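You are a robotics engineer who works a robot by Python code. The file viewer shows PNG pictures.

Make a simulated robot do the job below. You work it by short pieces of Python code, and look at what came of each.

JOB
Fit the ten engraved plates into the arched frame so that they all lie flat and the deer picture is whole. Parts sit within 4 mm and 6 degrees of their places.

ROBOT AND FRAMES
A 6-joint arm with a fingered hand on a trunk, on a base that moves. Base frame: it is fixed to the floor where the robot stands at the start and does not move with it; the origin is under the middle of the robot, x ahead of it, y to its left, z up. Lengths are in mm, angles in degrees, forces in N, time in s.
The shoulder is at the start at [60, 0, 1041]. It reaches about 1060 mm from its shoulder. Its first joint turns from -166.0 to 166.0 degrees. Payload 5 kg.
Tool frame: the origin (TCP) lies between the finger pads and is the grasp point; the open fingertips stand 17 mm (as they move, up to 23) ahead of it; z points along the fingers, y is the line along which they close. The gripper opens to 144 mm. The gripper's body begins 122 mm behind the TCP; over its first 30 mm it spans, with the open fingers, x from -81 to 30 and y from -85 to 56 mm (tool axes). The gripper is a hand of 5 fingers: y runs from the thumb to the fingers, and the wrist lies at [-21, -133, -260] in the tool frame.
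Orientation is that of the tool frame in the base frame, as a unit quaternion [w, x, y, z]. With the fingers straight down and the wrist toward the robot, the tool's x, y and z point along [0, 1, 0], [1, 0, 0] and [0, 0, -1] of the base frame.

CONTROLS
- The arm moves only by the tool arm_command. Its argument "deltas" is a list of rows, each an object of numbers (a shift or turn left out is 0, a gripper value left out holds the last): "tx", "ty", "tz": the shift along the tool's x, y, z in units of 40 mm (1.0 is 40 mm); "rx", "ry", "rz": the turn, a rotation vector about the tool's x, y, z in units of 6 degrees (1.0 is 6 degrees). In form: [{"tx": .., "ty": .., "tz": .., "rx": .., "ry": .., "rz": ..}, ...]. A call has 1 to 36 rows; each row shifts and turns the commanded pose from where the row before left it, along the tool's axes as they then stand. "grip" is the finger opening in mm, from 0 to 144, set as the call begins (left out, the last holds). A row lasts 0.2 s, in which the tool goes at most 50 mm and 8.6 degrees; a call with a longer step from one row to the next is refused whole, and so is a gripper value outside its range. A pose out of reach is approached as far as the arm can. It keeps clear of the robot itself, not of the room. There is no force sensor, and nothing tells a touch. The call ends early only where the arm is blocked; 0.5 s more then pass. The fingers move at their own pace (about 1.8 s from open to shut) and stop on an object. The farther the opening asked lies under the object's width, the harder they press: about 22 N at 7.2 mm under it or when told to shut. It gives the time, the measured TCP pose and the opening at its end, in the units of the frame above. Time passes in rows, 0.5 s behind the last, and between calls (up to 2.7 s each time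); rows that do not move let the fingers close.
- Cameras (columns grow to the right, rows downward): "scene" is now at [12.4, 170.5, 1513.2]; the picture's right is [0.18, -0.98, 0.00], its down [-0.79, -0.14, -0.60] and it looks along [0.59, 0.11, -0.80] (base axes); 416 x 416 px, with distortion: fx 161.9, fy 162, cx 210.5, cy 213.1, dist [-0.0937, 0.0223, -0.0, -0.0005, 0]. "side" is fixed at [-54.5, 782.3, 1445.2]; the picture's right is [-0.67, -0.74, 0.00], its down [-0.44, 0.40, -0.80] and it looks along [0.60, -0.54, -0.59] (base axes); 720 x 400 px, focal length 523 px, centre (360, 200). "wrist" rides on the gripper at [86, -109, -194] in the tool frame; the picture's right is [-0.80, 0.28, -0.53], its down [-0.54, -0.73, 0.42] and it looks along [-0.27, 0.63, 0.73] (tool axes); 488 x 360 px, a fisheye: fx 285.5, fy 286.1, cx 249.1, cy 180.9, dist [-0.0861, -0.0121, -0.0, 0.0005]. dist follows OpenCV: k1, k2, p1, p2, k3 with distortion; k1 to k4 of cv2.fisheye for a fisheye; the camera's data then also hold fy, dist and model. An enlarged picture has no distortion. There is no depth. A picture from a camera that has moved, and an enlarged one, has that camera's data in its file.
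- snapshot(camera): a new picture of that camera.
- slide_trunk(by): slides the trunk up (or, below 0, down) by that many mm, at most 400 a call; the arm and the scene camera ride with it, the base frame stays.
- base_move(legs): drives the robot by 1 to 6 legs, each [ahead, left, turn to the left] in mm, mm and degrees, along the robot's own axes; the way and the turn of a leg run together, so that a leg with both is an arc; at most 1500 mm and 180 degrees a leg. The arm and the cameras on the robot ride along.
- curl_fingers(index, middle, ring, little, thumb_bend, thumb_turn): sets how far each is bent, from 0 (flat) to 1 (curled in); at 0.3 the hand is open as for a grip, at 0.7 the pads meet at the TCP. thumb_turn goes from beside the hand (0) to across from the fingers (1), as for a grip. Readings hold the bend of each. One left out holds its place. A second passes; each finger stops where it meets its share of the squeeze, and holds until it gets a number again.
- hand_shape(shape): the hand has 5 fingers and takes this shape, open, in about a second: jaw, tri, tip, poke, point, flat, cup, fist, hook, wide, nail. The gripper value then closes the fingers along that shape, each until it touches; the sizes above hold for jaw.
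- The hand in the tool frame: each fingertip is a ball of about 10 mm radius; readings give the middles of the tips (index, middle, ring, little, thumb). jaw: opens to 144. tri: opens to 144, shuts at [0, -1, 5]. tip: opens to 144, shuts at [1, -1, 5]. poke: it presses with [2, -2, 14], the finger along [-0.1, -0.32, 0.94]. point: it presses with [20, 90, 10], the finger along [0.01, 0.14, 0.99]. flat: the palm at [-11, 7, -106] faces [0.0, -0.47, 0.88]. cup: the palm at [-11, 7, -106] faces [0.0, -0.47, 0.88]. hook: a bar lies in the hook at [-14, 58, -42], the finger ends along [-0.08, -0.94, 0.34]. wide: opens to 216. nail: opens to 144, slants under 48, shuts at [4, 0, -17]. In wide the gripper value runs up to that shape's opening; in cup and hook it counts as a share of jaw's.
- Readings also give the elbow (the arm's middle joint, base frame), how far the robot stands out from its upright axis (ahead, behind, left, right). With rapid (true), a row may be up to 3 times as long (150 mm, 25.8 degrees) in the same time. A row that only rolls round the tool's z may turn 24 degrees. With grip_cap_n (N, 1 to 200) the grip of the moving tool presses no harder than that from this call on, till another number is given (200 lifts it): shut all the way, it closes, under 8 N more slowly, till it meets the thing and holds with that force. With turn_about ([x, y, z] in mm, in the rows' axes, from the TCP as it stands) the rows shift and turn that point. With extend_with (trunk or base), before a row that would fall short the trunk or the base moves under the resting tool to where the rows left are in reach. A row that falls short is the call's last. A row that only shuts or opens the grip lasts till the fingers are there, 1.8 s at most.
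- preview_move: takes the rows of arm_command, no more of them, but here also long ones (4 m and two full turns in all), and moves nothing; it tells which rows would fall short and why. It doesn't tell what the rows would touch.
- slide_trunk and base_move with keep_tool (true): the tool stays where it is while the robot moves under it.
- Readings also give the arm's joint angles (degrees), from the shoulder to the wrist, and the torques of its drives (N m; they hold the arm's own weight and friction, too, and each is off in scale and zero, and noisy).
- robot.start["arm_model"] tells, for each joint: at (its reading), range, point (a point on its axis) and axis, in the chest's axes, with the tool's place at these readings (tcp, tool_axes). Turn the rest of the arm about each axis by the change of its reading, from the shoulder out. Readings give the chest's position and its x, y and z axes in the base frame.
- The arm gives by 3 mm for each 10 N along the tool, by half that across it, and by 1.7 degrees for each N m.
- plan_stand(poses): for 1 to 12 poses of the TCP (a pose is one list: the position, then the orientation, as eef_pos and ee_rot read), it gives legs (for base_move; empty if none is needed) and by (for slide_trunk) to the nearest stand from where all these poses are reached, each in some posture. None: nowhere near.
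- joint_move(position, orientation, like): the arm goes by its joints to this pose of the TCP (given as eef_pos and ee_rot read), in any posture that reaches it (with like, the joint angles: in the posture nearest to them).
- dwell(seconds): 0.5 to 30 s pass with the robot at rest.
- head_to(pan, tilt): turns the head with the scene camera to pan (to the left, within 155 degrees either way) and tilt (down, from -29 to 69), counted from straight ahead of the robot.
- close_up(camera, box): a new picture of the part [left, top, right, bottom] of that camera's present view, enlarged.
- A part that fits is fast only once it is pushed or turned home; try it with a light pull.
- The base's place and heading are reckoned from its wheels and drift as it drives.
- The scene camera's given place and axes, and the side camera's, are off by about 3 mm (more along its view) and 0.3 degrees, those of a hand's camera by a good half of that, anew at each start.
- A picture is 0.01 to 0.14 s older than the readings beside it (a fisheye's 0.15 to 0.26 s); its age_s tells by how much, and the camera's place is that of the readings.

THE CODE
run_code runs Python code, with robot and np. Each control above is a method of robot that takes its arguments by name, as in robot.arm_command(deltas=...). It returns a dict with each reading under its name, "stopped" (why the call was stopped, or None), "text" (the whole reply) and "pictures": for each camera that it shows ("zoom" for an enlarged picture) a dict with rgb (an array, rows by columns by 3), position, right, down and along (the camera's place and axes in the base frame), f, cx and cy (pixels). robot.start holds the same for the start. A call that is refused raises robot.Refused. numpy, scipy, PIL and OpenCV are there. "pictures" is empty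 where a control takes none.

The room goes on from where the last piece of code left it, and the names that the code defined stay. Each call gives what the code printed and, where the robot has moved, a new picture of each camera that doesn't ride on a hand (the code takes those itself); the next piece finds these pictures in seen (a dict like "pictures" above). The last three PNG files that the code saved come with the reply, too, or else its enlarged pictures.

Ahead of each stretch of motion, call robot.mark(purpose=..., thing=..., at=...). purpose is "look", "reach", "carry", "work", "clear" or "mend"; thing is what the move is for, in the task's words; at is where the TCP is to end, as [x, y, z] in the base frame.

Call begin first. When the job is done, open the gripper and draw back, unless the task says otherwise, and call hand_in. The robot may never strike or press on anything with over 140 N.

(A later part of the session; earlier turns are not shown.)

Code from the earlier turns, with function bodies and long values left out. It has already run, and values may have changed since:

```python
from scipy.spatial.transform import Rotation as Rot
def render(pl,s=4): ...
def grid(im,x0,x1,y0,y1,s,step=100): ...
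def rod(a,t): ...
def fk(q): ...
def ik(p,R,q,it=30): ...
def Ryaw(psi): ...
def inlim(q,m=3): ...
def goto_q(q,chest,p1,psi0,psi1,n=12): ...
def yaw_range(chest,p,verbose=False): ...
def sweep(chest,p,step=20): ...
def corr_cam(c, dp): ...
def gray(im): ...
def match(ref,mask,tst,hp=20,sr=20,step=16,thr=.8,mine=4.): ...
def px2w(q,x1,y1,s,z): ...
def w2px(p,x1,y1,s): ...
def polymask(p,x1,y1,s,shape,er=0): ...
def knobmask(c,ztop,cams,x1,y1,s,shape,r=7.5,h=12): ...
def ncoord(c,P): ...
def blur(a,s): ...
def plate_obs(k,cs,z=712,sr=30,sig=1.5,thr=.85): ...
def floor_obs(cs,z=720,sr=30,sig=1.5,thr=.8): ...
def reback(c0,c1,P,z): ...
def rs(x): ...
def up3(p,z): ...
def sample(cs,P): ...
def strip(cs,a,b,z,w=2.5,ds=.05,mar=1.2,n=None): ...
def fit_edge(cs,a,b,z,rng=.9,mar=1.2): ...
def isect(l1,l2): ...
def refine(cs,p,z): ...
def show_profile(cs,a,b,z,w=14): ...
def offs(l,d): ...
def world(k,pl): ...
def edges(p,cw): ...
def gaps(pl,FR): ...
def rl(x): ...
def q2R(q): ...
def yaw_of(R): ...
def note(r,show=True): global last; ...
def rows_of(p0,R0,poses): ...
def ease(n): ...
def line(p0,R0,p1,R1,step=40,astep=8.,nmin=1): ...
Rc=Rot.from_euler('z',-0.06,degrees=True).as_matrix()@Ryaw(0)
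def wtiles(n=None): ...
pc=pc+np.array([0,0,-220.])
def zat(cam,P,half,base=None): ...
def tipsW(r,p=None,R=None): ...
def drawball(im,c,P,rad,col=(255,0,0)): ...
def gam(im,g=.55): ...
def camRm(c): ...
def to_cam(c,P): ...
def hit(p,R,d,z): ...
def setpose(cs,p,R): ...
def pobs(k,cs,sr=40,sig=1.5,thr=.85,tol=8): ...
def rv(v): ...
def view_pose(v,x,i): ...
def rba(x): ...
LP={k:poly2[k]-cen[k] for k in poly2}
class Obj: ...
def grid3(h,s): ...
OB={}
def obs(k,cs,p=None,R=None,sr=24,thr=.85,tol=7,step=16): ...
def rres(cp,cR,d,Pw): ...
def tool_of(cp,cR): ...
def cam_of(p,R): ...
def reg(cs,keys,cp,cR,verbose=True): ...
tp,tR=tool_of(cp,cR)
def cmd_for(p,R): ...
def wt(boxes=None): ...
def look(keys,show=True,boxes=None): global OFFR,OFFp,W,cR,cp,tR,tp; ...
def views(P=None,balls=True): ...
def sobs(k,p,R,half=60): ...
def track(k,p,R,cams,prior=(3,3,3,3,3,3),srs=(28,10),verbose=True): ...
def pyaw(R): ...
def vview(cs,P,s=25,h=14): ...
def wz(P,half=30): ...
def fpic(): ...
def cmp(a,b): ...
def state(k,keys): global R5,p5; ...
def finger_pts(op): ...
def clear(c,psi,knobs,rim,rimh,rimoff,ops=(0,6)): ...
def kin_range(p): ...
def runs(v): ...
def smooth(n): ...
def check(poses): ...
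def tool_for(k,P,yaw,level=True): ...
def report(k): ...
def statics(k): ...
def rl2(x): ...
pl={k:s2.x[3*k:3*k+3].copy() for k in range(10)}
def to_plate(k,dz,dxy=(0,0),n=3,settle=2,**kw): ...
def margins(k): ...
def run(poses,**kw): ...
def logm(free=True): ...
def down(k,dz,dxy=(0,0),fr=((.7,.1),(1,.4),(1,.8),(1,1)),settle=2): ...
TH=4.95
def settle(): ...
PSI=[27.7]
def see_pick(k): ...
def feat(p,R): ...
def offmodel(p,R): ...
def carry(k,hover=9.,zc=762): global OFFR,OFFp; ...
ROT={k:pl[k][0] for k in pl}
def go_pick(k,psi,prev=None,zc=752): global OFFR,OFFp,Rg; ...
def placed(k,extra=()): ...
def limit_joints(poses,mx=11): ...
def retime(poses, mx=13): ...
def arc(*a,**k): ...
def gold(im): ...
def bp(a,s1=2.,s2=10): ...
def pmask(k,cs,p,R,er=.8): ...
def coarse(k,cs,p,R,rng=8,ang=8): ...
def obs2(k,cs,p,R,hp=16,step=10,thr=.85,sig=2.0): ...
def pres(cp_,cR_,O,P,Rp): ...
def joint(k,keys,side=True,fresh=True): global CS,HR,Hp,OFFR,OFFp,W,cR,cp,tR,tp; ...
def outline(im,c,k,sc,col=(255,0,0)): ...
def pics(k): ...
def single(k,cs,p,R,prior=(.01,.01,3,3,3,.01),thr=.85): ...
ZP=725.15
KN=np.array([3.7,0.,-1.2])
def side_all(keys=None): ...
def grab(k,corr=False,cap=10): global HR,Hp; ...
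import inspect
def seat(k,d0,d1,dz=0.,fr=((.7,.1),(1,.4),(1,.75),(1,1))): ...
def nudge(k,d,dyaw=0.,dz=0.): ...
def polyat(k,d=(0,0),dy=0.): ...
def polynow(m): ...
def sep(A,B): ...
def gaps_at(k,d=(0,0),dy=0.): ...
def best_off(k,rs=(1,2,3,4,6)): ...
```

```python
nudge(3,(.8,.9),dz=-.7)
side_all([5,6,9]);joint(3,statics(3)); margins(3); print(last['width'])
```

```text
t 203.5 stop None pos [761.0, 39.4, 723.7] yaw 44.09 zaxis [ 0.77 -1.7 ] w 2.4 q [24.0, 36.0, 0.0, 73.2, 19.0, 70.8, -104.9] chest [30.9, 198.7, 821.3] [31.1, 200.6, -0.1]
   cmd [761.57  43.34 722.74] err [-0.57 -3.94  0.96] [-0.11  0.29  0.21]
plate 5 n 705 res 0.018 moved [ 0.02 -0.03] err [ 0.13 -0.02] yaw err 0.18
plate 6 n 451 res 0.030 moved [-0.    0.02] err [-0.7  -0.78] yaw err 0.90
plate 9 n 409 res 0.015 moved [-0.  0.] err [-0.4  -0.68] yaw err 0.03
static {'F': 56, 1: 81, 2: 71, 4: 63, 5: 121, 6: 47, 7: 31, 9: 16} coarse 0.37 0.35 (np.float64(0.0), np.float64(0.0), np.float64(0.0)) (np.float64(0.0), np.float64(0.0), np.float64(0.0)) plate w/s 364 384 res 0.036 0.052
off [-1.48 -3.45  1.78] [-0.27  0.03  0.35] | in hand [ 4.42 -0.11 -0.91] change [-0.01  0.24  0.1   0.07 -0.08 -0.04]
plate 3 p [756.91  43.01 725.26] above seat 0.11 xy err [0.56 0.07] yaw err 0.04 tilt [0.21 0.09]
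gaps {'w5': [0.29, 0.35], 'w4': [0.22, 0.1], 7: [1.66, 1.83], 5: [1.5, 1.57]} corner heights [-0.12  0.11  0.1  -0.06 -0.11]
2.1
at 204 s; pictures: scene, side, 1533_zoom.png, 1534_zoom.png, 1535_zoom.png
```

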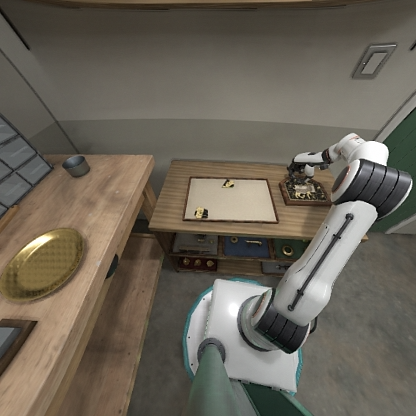

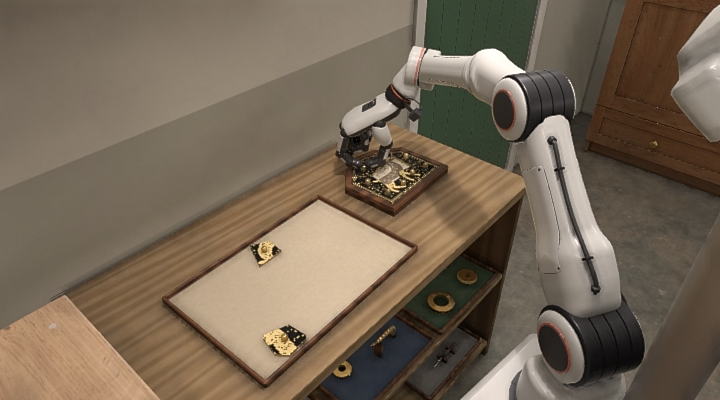

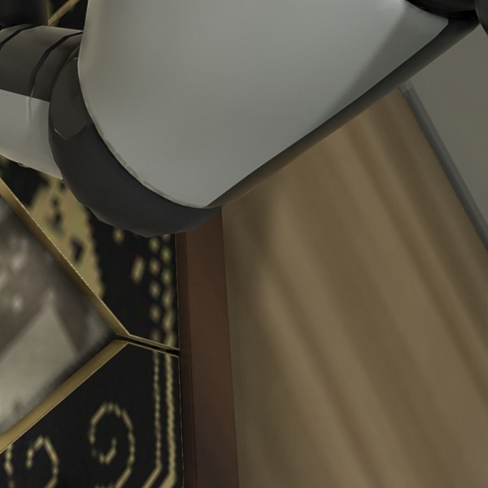

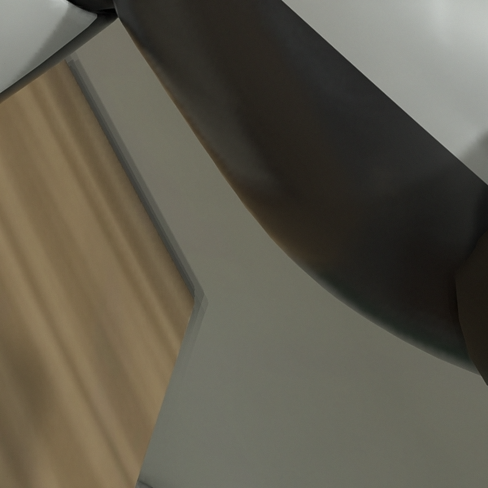

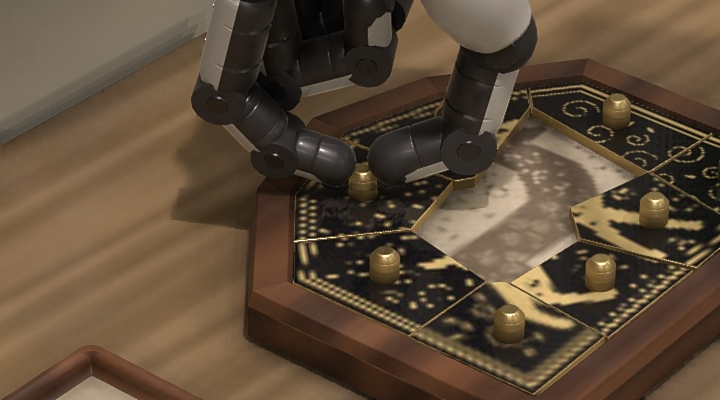

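```python
PSI[0]=yaw_of(Rc)
# picks along the tray's far side stood about 2 mm high: allow for it
_offmodel=offmodel
print(_offmodel(OB[2].p,Ryaw(122)),_offmodel(OB[3].p,Ryaw(112)))
def offmodel(p,R):
    o=_offmodel(p,R).copy()
    if p[1]>250 and p[0]>640: o[2]=max(o[2],1.6)
    return o
ok=go_pick(2,120,prev=3)
if ok:
    OB[3].state='placed'; side_all(); e=see_pick(2); pics(2)
```

```text
[ 0.28 -2.78  0.85] [ 0.39 -1.26  1.38]
rows 18 qmin [  -8.   34.   58.   -4.   71. -153.] qmax [  24.   45.   74.   19.  114. -104.] max step [4. 2. 3. 3. 5. 5.]
every row is in reach
t 205.5 stop None pos [760.7, 38.6, 724.3] yaw 44.09 zaxis [ 0.77 -1.7 ] w 20.3 q [24.0, 36.0, 0.0, 73.2, 19.0, 70.8, -104.9] chest [31.0, 198.7, 821.3] [31.2, 200.6, -0.1]
   cmd [761.57  43.34 722.74] err [-0.87 -4.74  1.56] [-0.11  0.29  0.21]
t 209.5 stop None pos [681.0, 393.1, 712.7] yaw 120.38 zaxis [-0.22 -0.06] w 20.3 q [-7.5, 44.5, 0.0, 61.1, -2.1, 110.3, -153.0] chest [31.7, 199.1, 821.0] [31.1, 200.6, -0.1]
   cmd [682.38 395.43 711.48] err [-1.38 -2.33  1.22] [-0.06  0.22  0.38]
pred off [ 0.22 -2.81  1.6 ]
plate 0 hidden
plate 1 n 412 res 0.017 moved [ 0.   -0.01] err [-1.19  0.65] yaw err 0.09
plate 3 n 563 res 0.016 moved [-0.11  0.05] err [0.45 0.12] yaw err 0.01
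plate 4 n 532 res 0.014 moved [-0. -0.] err [0.18 0.43] yaw err 0.48
plate 5 n 705 res 0.013 moved [-0. -0.] err [ 0.13 -0.02] yaw err 0.19
plate 6 n 278 res 0.013 moved [ 0.01 -0.01] err [-0.69 -0.79] yaw err 0.92
plate 7 n 616 res 0.014 moved [-0. -0.] err [ 0.5  -0.48] yaw err 0.04
plate 9 hidden
reg {2: 45, 8: 87} res 0.020 [-0.17 -0.01  0.39  0.18 -0.31  0.52]
tool [681.88 391.9  713.2 ] off [-0.5  -3.53  1.72] [-0.17 -0.01  0.39]
knob in tool [ 2.71  0.28 -1.08] err [-0.99  0.28  0.12] tool tilt [ 0.01 -0.17]
at 210 s; pictures: scene, side, a.png, b.png
```

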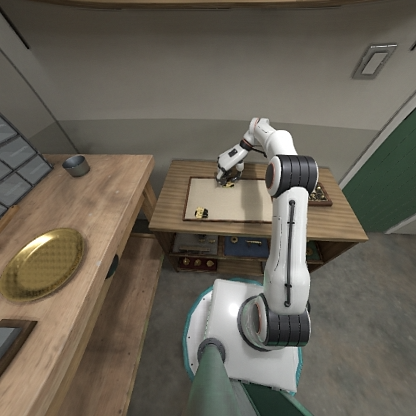

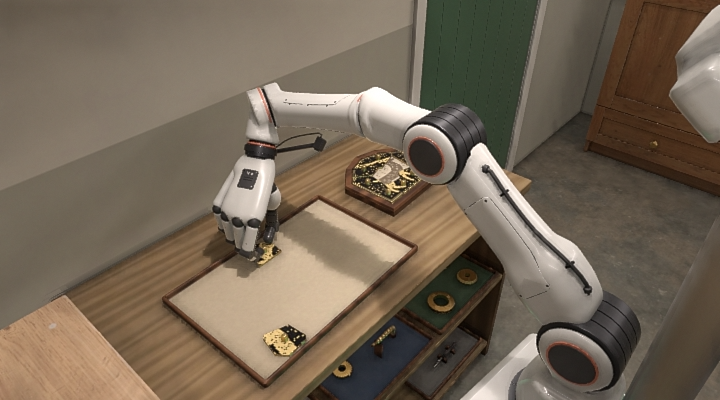

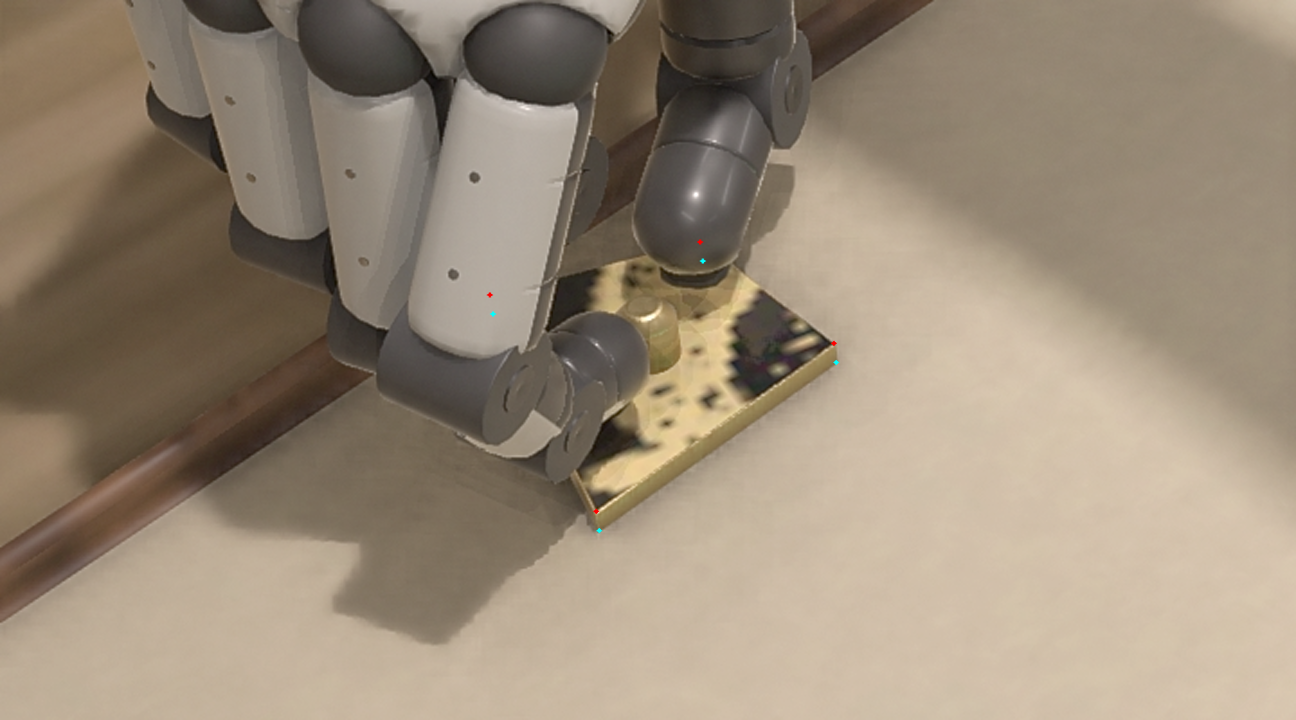

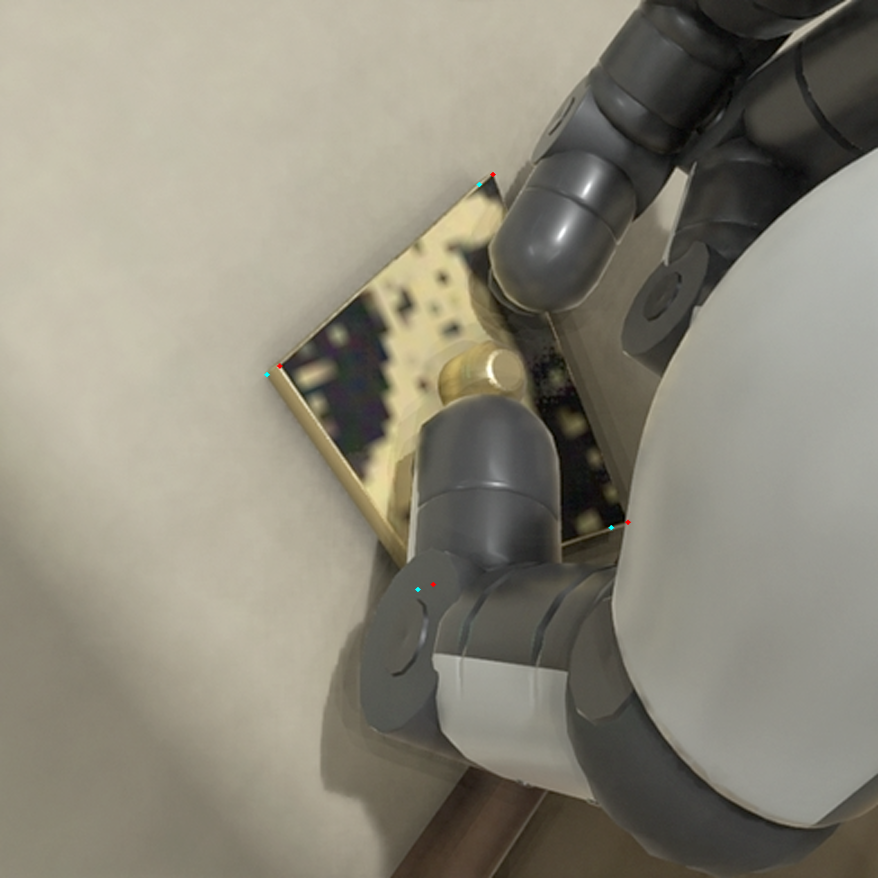

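```python
def path_clear(k,ps,Hp_,HR_,p0,R0,openw=0):
    seq=[(p0,R0)]+list(ps);worst=(99,);wf=(99,)
    from scipy.spatial.transform import Slerp
    F=[(np.array([4.5,y,z]),11.5) for y,z in [(11+openw,-16),(25+openw,-17),(38+openw,-18),(50+openw,-30)]]+[(np.array([3,y,z]),12) for y,z in [(-14-openw,-18),(-30-openw,-19),(-46-openw,-20)]]
    for i in range(len(seq)-1):
        sl=Slerp([0,1],Rot.from_matrix([seq[i][1],seq[i+1][1]]))
        for s in np.linspace(0,1,6):
            p=seq[i][0]*(1-s)+seq[i+1][0]*s;R=sl(s).as_matrix()
            P=up3(LP[k],-TH)@(R@HR_).T+p+R@Hp_
            for m in range(10):
                if m==k or OB[m].state=='held': continue
                c=OB[m].p
                dh=max(((c[:2]-a)@n) for a,b,n in edges(P[:,:2],1))-6;dv=P[:,2].min()-(c[2]+12.5)
                d=max(dh,dv)
                if d<worst[0]: worst=(round(d,1),m,i,round(dh,1),round(dv,1))
                for f,r in F:
                    q=p+R@f;d=np.hypot(max(np.linalg.norm(q[:2]-c[:2])-6,0),max(q[2]-c[2]-12.5,0))-r
                    if d<wf[0]: wf=(round(d,1),m,i)
    print('plate-knob',worst,'finger-knob',wf)
Hp_=KN+[.5,0,.8];HR_=tR.T@OB[2].R
R1=rv([0,0,pl[2][0]])@HR_.T;p1=np.r_[pl[2][1:],ZP+11]-R1@Hp_
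dpsi=ROT[2]+((yaw_of(R1)-yaw_of(Rc)-ROT[2]+180)%360-180)
ps=arc(pc,Rc,p1,R1,762,dpsi,step=38,piv=Hp_)
for p,R in ps[-8:]: print(np.round(p+R@Hp_,1),round(yaw_of(R),1))
path_clear(2,ps,Hp_,HR_,pc,Rc)
path_clear(2,[(p1-[0,0,11],R1)],Hp_,HR_,p1,R1,openw=9)
```

```text
[716.3  13.9 762. ] -26.2
[718.2  -5.1 762. ] -33.6
[719.7 -20.9 762. ] -39.7
[720.6 -30.3 761.7] -43.3
[721.  -33.4 757.4] -44.5
[721.  -33.4 748.7] -44.5
[721.  -33.4 740.1] -44.5
[721.  -33.4 736.2] -44.5
plate-knob (np.float64(13.9), 9, 27, np.float64(13.9), np.float64(13.1)) finger-knob (np.float64(15.5), 9, 29)
plate-knob (np.float64(13.9), 9, 0, np.float64(13.9), np.float64(-6.5)) finger-knob (np.float64(10.2), 9, 0)
at 210 s; pictures: none, as the robot has not moved
```

```python
w=grab(2,corr=True,cap=10); print('width',w)
if 1.0<w<6 and carry(2,10.5):
    side_all(); joint(2,statics(2)); margins(2); pics(2); best_off(2,(1,2))
```

```text
t 210.5 stop None pos [682.4, 392.7, 711.1] yaw 120.38 zaxis [-0.19 -0.17] w 20.3 q [-7.5, 44.7, 0.0, 60.9, -2.1, 110.3, -152.9] chest [31.7, 199.1, 821.0] [31.2, 200.6, -0.1]
   cmd [683.1  396.17 711.35] err [-0.7  -3.47 -0.25] [-0.17  0.19  0.38]
t 212.7 stop None pos [680.7, 393.3, 712.8] yaw 120.38 zaxis [-0.08 -0.14] w 3.5 q [-7.5, 44.7, 0.0, 60.9, -2.1, 110.3, -152.9] chest [31.6, 199.1, 821.0] [31.1, 200.6, -0.1]
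   cmd [683.1  396.17 711.35] err [-2.4  -2.87  1.45] [-0.14  0.08  0.38]
[4.9, 11.1, -15.7] [3.0, -15.2, -17.8]
width 3.5
rows 30 qmin [  -8.   13.   58.  -40.   33. -152.] qmax [ 17.  45. 102.  24. 114.  38.] max step [ 2.  3.  5.  9.  6. 13.]
every row is in reach
t 219.0 stop None pos [719.0, -41.4, 733.1] yaw -44.35 zaxis [-0.09  0.21] w 2.8 q [17.5, 19.9, 0.0, 96.4, -39.3, 38.8, 37.2] chest [31.7, 198.7, 820.5] [31.2, 200.6, -0.1]
   cmd [719.07 -37.19 733.36] err [-0.07 -4.21 -0.26] [0.05 0.04 0.13]
psi -44.481260644987174 pred off [-0.71  1.13  1.39] width 2.8
plate 0 n 291 res 0.021 moved [-0.  0.] err [-0.88 -0.74] yaw err 0.07
plate 1 n 410 res 0.022 moved [-0.01  0.01] err [-1.2   0.66] yaw err 0.12
plate 3 n 561 res 0.025 moved [ 0. -0.] err [0.46 0.12] yaw err -0.01
plate 4 n 531 res 0.027 moved [-0.    0.02] err [0.18 0.45] yaw err 0.48
plate 5 n 705 res 0.015 moved [0. 0.] err [ 0.13 -0.02] yaw err 0.19
plate 6 n 445 res 0.025 moved [0.01 0.03] err [-0.68 -0.76] yaw err 0.89
plate 7 n 502 res 0.022 moved [ 0.   -0.01] err [ 0.51 -0.49] yaw err 0.06
plate 9 hidden
static {'F': 28, 1: 47, 3: 100, 4: 56, 5: 122, 6: 26, 7: 104, 9: 11} coarse 0.41 0.26 (np.float64(0.0), np.float64(0.0), np.float64(-0.5)) (np.float64(-1.0), np.float64(0.0), np.float64(-0.25)) plate w/s 255 216 res 0.064 0.059
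off [-1.16 -0.29  0.68] [-0.    0.21  0.24] | in hand [ 4.   -0.47 -0.97] change [ 1.34  0.83  0.06  0.3  -0.47 -0.07]
plate 2 p [720.37 -34.3  735.  ] above seat 9.85 xy err [-0.58 -0.87] yaw err 0.18 tilt [ 0.59 -1.52]
gaps {6: [0.93, 1.51], 7: [2.44, 2.2], 9: [1.31, 1.04]} corner heights [ 9.44 10.51 10.46  8.75]
1 [ 1.47  0.12 -0.38] {'w': np.float64(17.4), 0: np.float64(3.14), 3: np.float64(9.08), 6: np.float64(1.59), 7: np.float64(1.47), 9: np.float64(1.5)}
2 [ 1.46  0.   -0.25] {'w': np.float64(17.57), 0: np.float64(3.02), 3: np.float64(8.93), 6: np.float64(1.46), 7: np.float64(1.54), 9: np.float64(1.62)}
at 220 s; pictures: scene, side, a.png, b.png
```

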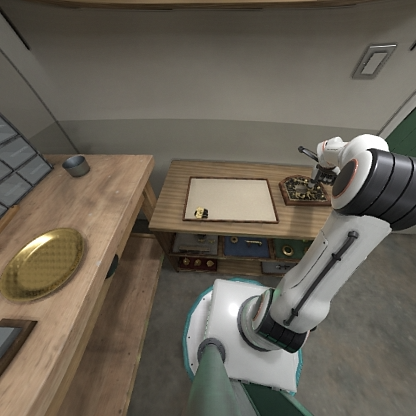

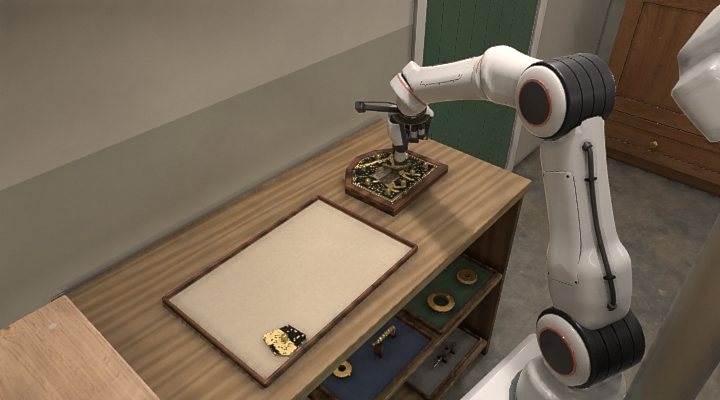

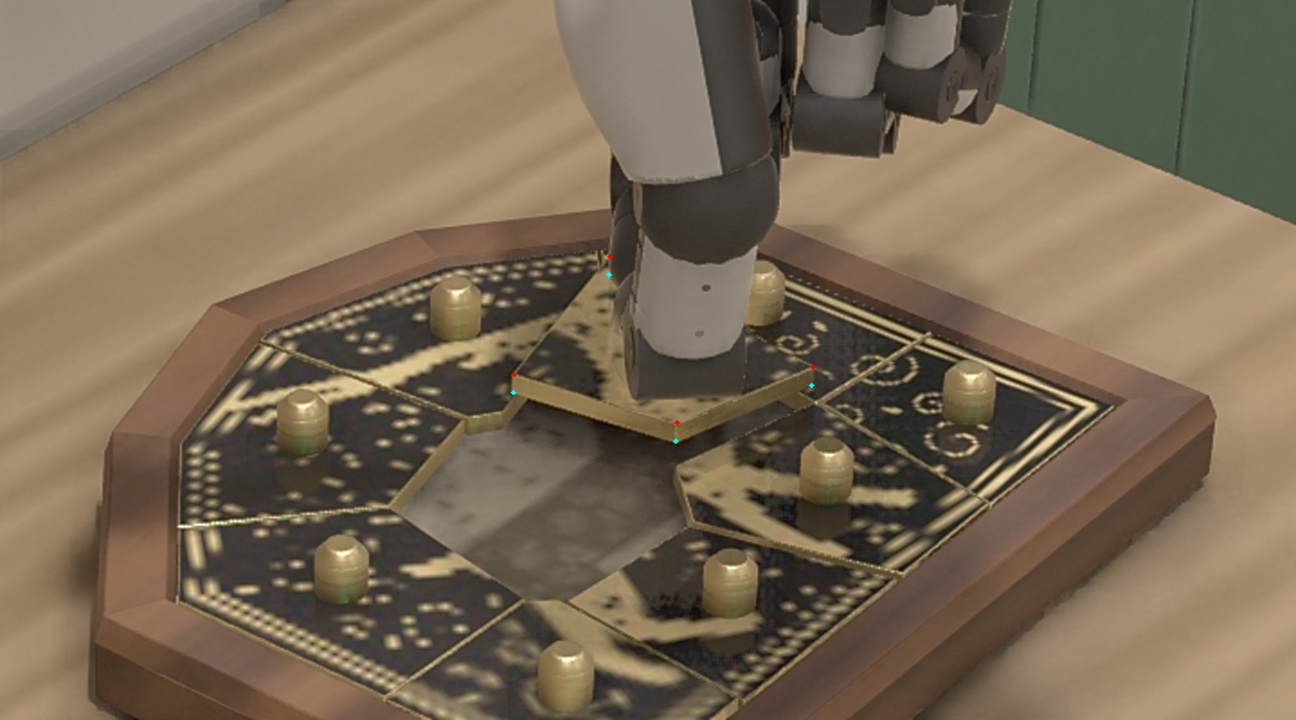

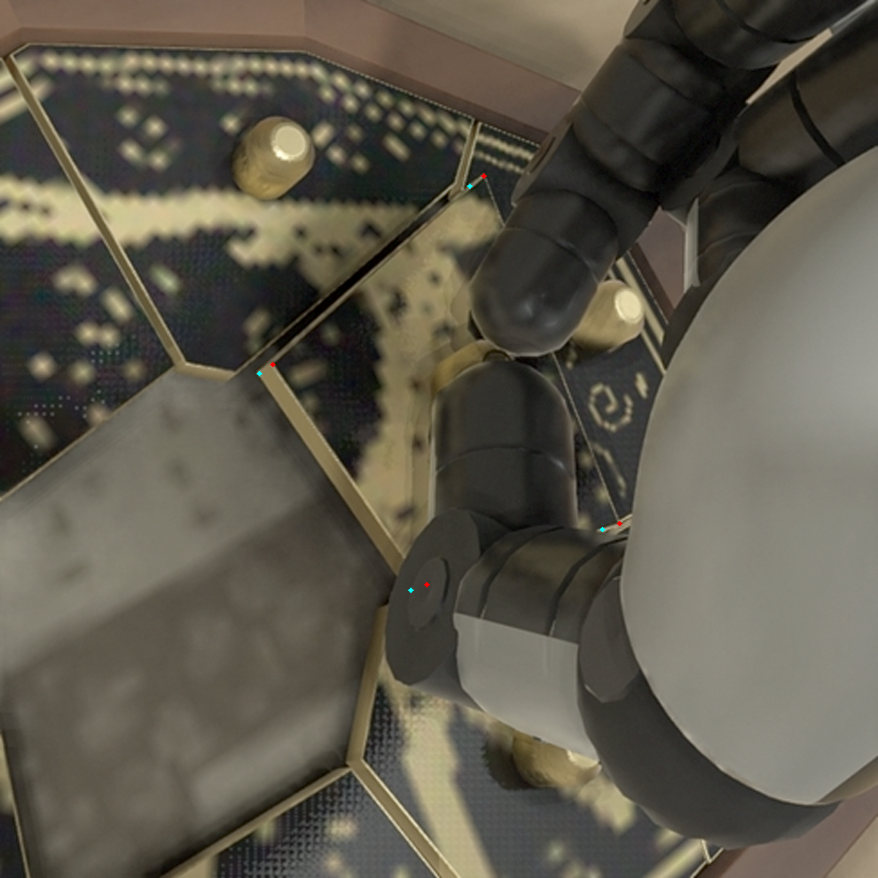

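```python
seat(2,(.1,-.3),(.1,-.3),dz=2.6,fr=((.7,.2),(1,.6),(1,1)))
joint(2,statics(2)); margins(2); print(last['width'])
```

```text
t 220.6 stop None pos [719.7, -40.0, 725.4] yaw -44.71 zaxis [ 0.42 -1.31] w 1.6 q [16.7, 20.0, 0.0, 97.8, -43.6, 37.3, 42.6] chest [31.7, 198.7, 820.5] [31.2, 200.6, -0.1]
   cmd [719.75 -36.64 726.17] err [-0.05 -3.36 -0.77] [ 0.06  0.1  -0.05]
static {'F': 29, 1: 44, 3: 100, 4: 55, 5: 113, 6: 21, 7: 102, 9: 12} coarse 0.38 0.20 (np.float64(0.0), np.float64(-0.25), np.float64(-0.25)) (np.float64(-2.0), np.float64(0.0), np.float64(-0.5)) plate w/s 263 208 res 0.071 0.048
off [-1.47 -0.45  0.26] [0.04 0.3  0.06] | in hand [ 4.24 -0.22 -0.37] change [2.74 1.34 0.87 0.24 0.25 0.6 ]
plate 2 p [721.1  -33.91 726.74] above seat 1.59 xy err [ 0.15 -0.49] yaw err -1.06 tilt [ 1.05 -2.93]
gaps {6: [1.06, 2.56], 7: [1.07, 2.13], 9: [1.06, 2.22]} corner heights [ 0.92  2.96  2.87 -0.4 ]
1.4
at 221 s; pictures: scene, side, 1617_zoom.png, 1618_zoom.png, 1619_zoom.png
```

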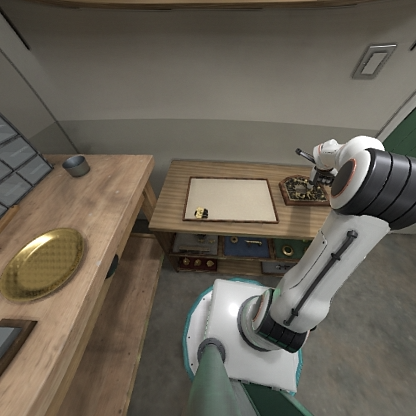

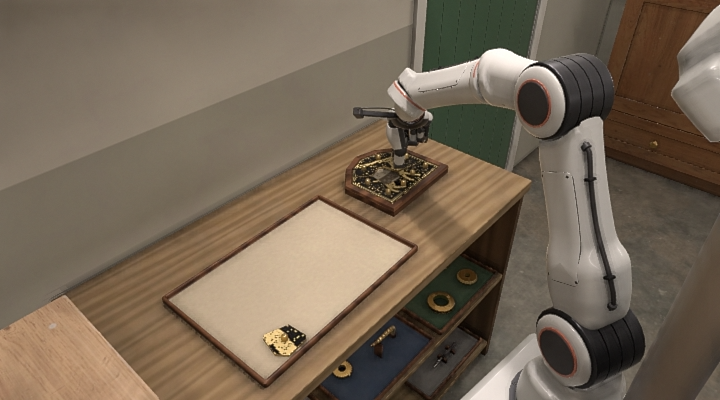

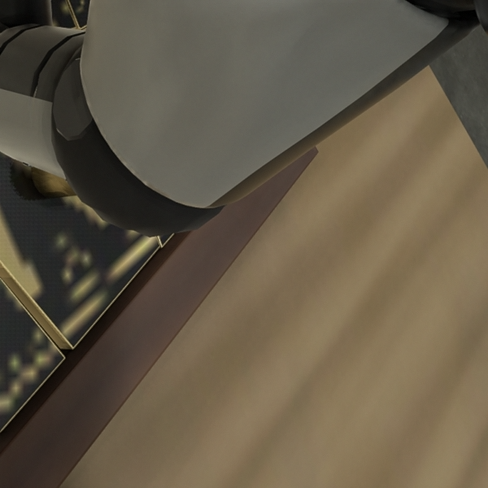

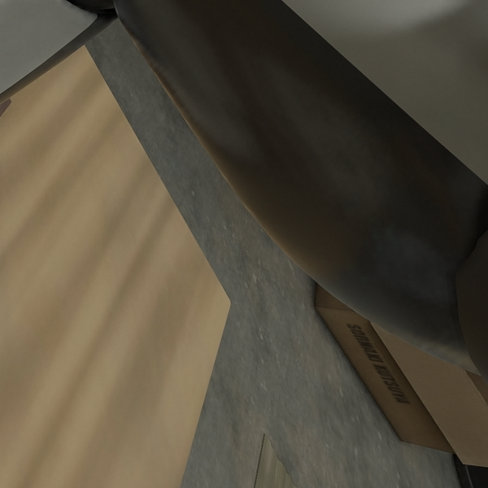

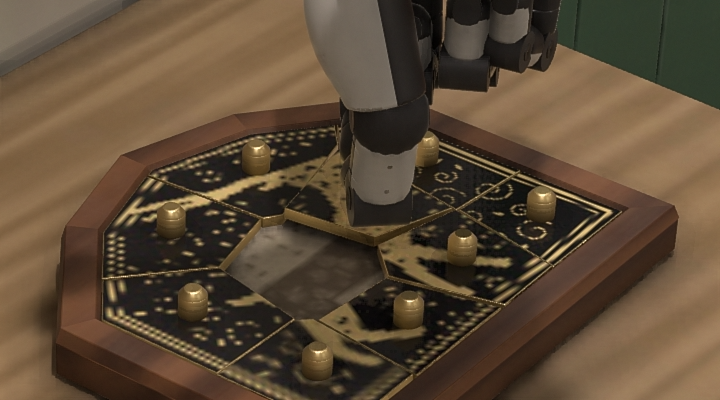

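```python
seat(2,(.2,-.7),(.45,-1.4),dz=-.1,fr=((.6,.5),(1,1)))
side_all([6,7,0]);joint(2,statics(2)); margins(2); print(last['width'])
OB[2].state='placed'
print({a:round(float(b),2) for a,b in gaps_at(8).items()}); best_off(8,(1,2))
OB[2].state='held'
```

```text
t 221.9 stop None pos [719.9, -40.6, 724.3] yaw -43.58 zaxis [ 1.85 -4.32] w 1.5 q [15.7, 19.0, 0.0, 100.4, -50.6, 34.7, 49.6] chest [31.6, 198.7, 820.5] [31.1, 200.6, -0.1]
   cmd [720.12 -37.61 724.59] err [-0.22 -2.99 -0.29] [-0.04 -0.2  -0.02]
plate 6 n 455 res 0.034 moved [-0.03 -0.02] err [-0.71 -0.78] yaw err 0.77
plate 7 n 598 res 0.020 moved [-0.    0.01] err [ 0.5  -0.48] yaw err 0.04
plate 0 n 291 res 0.020 moved [ 0. -0.] err [-0.88 -0.74] yaw err 0.07
static {'F': 25, 1: 47, 3: 100, 4: 54, 5: 105, 6: 21, 7: 105, 9: 12} coarse 0.36 0.26 (np.float64(0.0), np.float64(-0.25), np.float64(0.0)) (np.float64(-1.0), np.float64(0.0), np.float64(0.0)) plate w/s 261 204 res 0.064 0.045
off [-1.54  0.69  0.47] [-0.    0.06  0.01] | in hand [ 4.37 -0.17 -0.3 ] change [0.65 0.28 0.53 0.13 0.05 0.07]
plate 2 p [721.46 -33.63 725.19] above seat 0.04 xy err [ 0.51 -0.2 ] yaw err -0.59 tilt [-0.01 -0.63]
gaps {6: [1.78, 2.82], 7: [0.83, 1.38], 9: [1.4, 2.04]} corner heights [-0.33  0.12  0.27 -0.34]
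1.5
{'w': 49.36, 1: 2.33, 2: 1.25, 3: 1.69, 4: 1.11, 5: 1.14, 6: 1.94, 7: 1.58}
1 [ 1.14  0.   -0.12] {'w': np.float64(49.45), 1: np.float64(2.33), 2: np.float64(1.14), 3: np.float64(1.73), 4: np.float64(1.19), 5: np.float64(1.27), 6: np.float64(1.84), 7: np.float64(1.52)}
2 [1.13 0.25 0.  ] {'w': np.float64(49.19), 1: np.float64(2.58), 2: np.float64(1.17), 3: np.float64(1.46), 4: np.float64(1.3), 5: np.float64(1.13), 6: np.float64(2.09), 7: np.float64(1.35)}
at 222 s; pictures: scene, side, 1640_zoom.png, 1641_zoom.png, 1642_zoom.png
```

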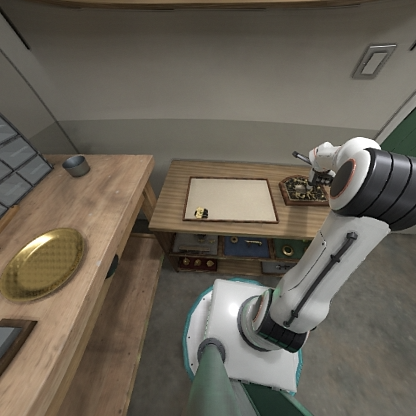

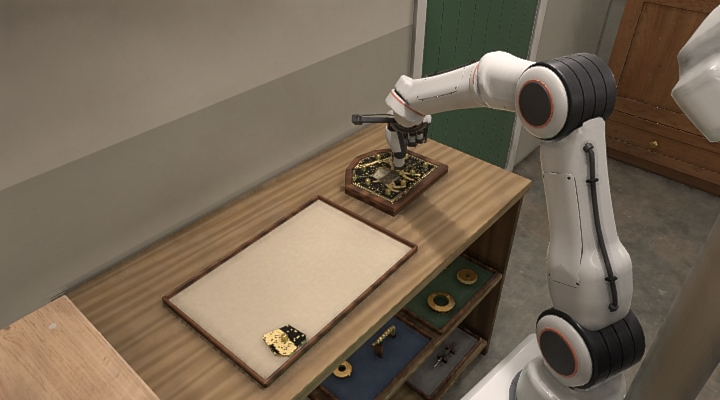

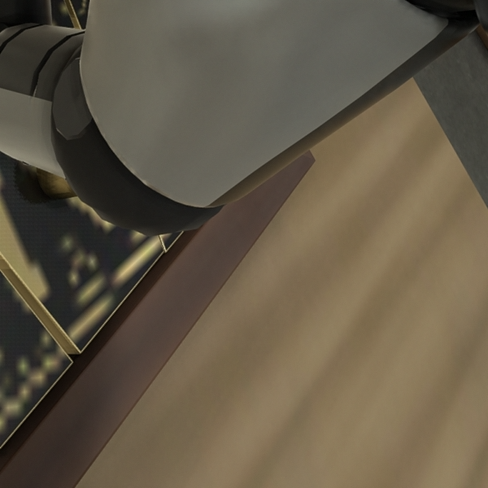

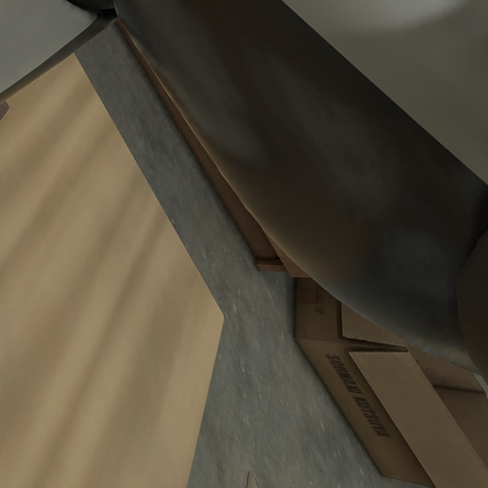

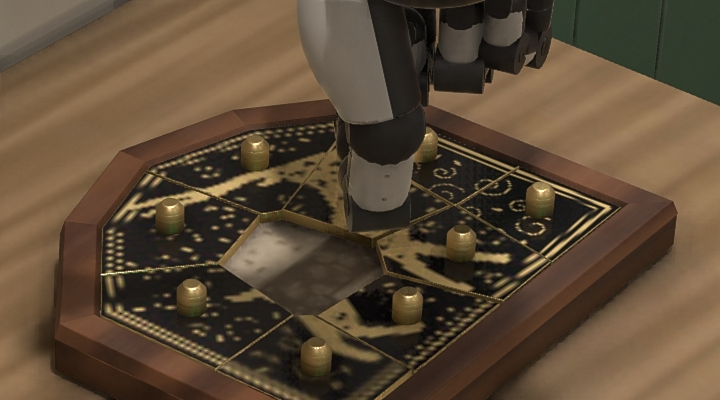

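```python
nudge(2,(0.1,-1.5),0.7)
side_all([6,7,0]);joint(2,statics(2)); margins(2); print(last['width'])
OB[2].state='placed'
print({a:round(float(b),2) for a,b in gaps_at(8).items()}); best_off(8,(1,2))
OB[2].state='held'
print(offmodel(OB[8].p,Ryaw(-135)))
```

```text
t 223.1 stop None pos [719.1, -42.0, 724.8] yaw -42.76 zaxis [ 1.79 -4.09] w 1.5 q [16.2, 19.1, 0.0, 100.3, -49.3, 34.0, 47.8] chest [31.5, 198.9, 820.5] [31.1, 200.7, -0.1]
   cmd [720.26 -39.15 724.59] err [-1.16 -2.85  0.21] [ 0.16 -0.07  0.11]
plate 6 n 453 res 0.034 moved [-0.01 -0.02] err [-0.71 -0.8 ] yaw err 0.79
plate 7 n 598 res 0.021 moved [-0. -0.] err [ 0.5  -0.49] yaw err 0.05
plate 0 n 291 res 0.020 moved [-0. -0.] err [-0.88 -0.74] yaw err 0.08
static {'F': 27, 1: 44, 3: 100, 4: 55, 5: 104, 6: 28, 7: 105, 9: 12} coarse 0.36 0.27 (np.float64(0.0), np.float64(-0.25), np.float64(-0.5)) (np.float64(0.0), np.float64(-0.25), np.float64(-0.5)) plate w/s 264 216 res 0.062 0.049
off [-1.56  0.59  0.48] [0.02 0.16 0.2 ] | in hand [ 4.89 -0.39 -0.29] change [-0.2  -0.04  0.12  0.52 -0.21  0.01]
plate 2 p [721.72 -34.69 725.16] above seat 0.01 xy err [ 0.77 -1.27] yaw err 0.19 tilt [-0.02 -0.49]
gaps {6: [2.45, 2.93], 7: [1.34, 1.08], 9: [0.83, 0.55]} corner heights [-0.32  0.03  0.16 -0.3 ]
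1.5
{'w': 49.36, 1: 2.33, 2: 2.6, 3: 1.69, 4: 1.11, 5: 1.14, 6: 1.96, 7: 1.58}
1 [ 1.38 -0.12 -0.62] {'w': np.float64(49.67), 1: np.float64(2.17), 2: np.float64(2.05), 3: np.float64(2.03), 4: np.float64(1.42), 5: np.float64(1.77), 6: np.float64(1.38), 7: np.float64(1.44)}
2 [ 1.37  0.   -0.5 ] {'w': np.float64(49.73), 1: np.float64(2.3), 2: np.float64(2.13), 3: np.float64(1.87), 4: np.float64(1.43), 5: np.float64(1.64), 6: np.float64(1.55), 7: np.float64(1.37)}
[ 1.2  -1.68  0.54]
at 224 s; pictures: scene, side, 1663_zoom.png, 1664_zoom.png, 1665_zoom.png
```

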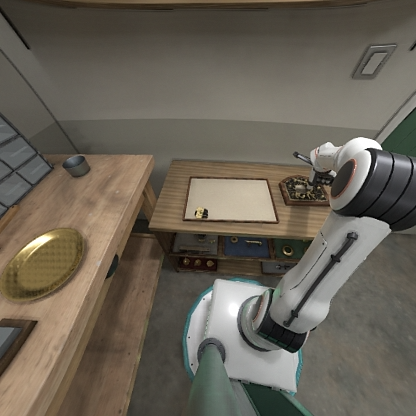

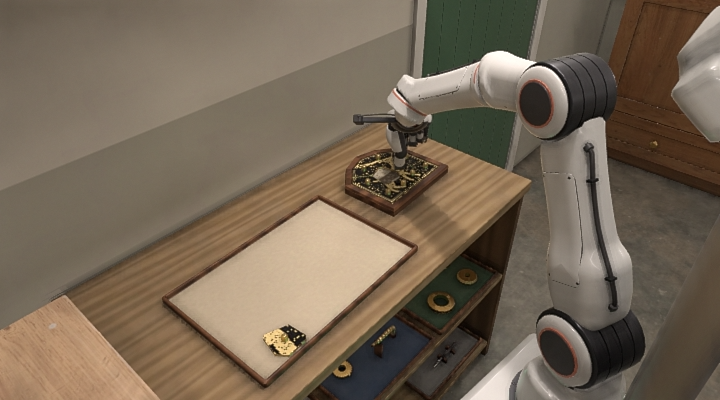

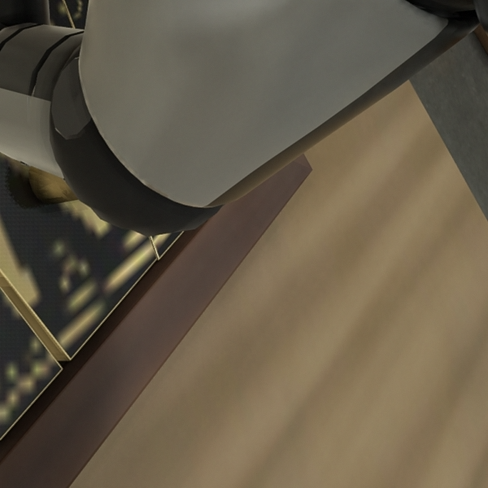

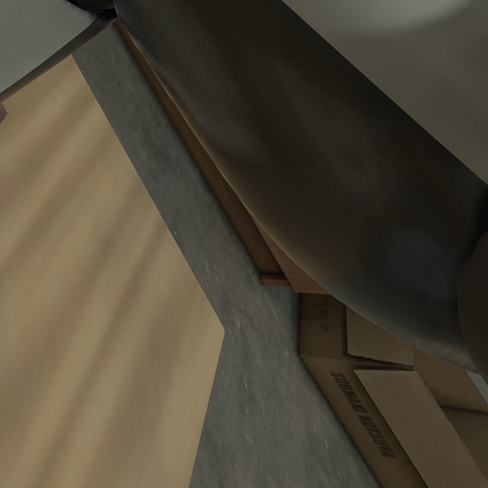

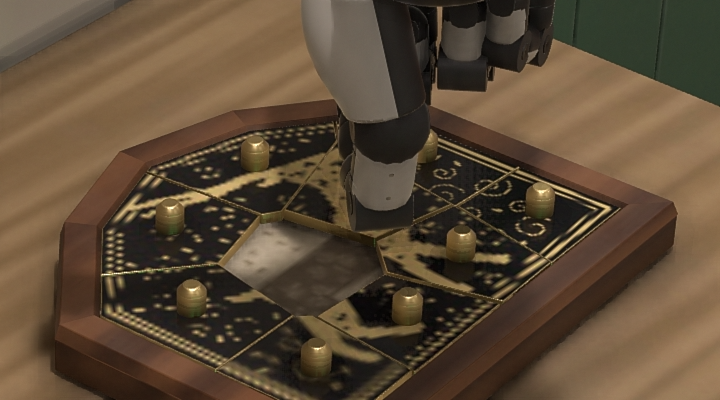

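```python
PSI[0]=yaw_of(Rc)
ok=go_pick(8,-135,prev=2)
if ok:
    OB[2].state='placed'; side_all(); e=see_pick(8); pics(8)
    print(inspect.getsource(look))
```

```text
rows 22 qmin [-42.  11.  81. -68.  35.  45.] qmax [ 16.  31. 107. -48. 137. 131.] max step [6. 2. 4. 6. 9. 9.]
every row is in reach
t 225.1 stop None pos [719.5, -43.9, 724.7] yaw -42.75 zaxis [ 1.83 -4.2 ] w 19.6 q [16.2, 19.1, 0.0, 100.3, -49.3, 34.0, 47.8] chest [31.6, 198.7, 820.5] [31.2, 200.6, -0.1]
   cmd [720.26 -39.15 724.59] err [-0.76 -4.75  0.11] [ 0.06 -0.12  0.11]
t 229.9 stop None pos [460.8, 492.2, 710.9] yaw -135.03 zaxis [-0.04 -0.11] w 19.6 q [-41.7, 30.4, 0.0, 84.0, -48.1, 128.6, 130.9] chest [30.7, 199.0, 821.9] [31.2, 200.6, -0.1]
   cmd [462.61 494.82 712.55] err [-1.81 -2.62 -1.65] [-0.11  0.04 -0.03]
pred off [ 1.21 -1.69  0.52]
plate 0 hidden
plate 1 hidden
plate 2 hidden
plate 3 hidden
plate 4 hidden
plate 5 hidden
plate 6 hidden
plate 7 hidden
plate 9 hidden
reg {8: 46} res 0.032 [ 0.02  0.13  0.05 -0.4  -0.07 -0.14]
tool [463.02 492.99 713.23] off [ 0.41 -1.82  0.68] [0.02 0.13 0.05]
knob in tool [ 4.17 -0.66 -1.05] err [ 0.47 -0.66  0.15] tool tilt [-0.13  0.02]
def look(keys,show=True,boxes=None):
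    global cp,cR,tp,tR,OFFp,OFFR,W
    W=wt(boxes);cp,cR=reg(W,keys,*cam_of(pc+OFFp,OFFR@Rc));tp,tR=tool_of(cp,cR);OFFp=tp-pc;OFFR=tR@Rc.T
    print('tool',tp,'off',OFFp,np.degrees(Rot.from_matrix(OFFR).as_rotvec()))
at 230 s; pictures: scene, side, a.png, b.png
```

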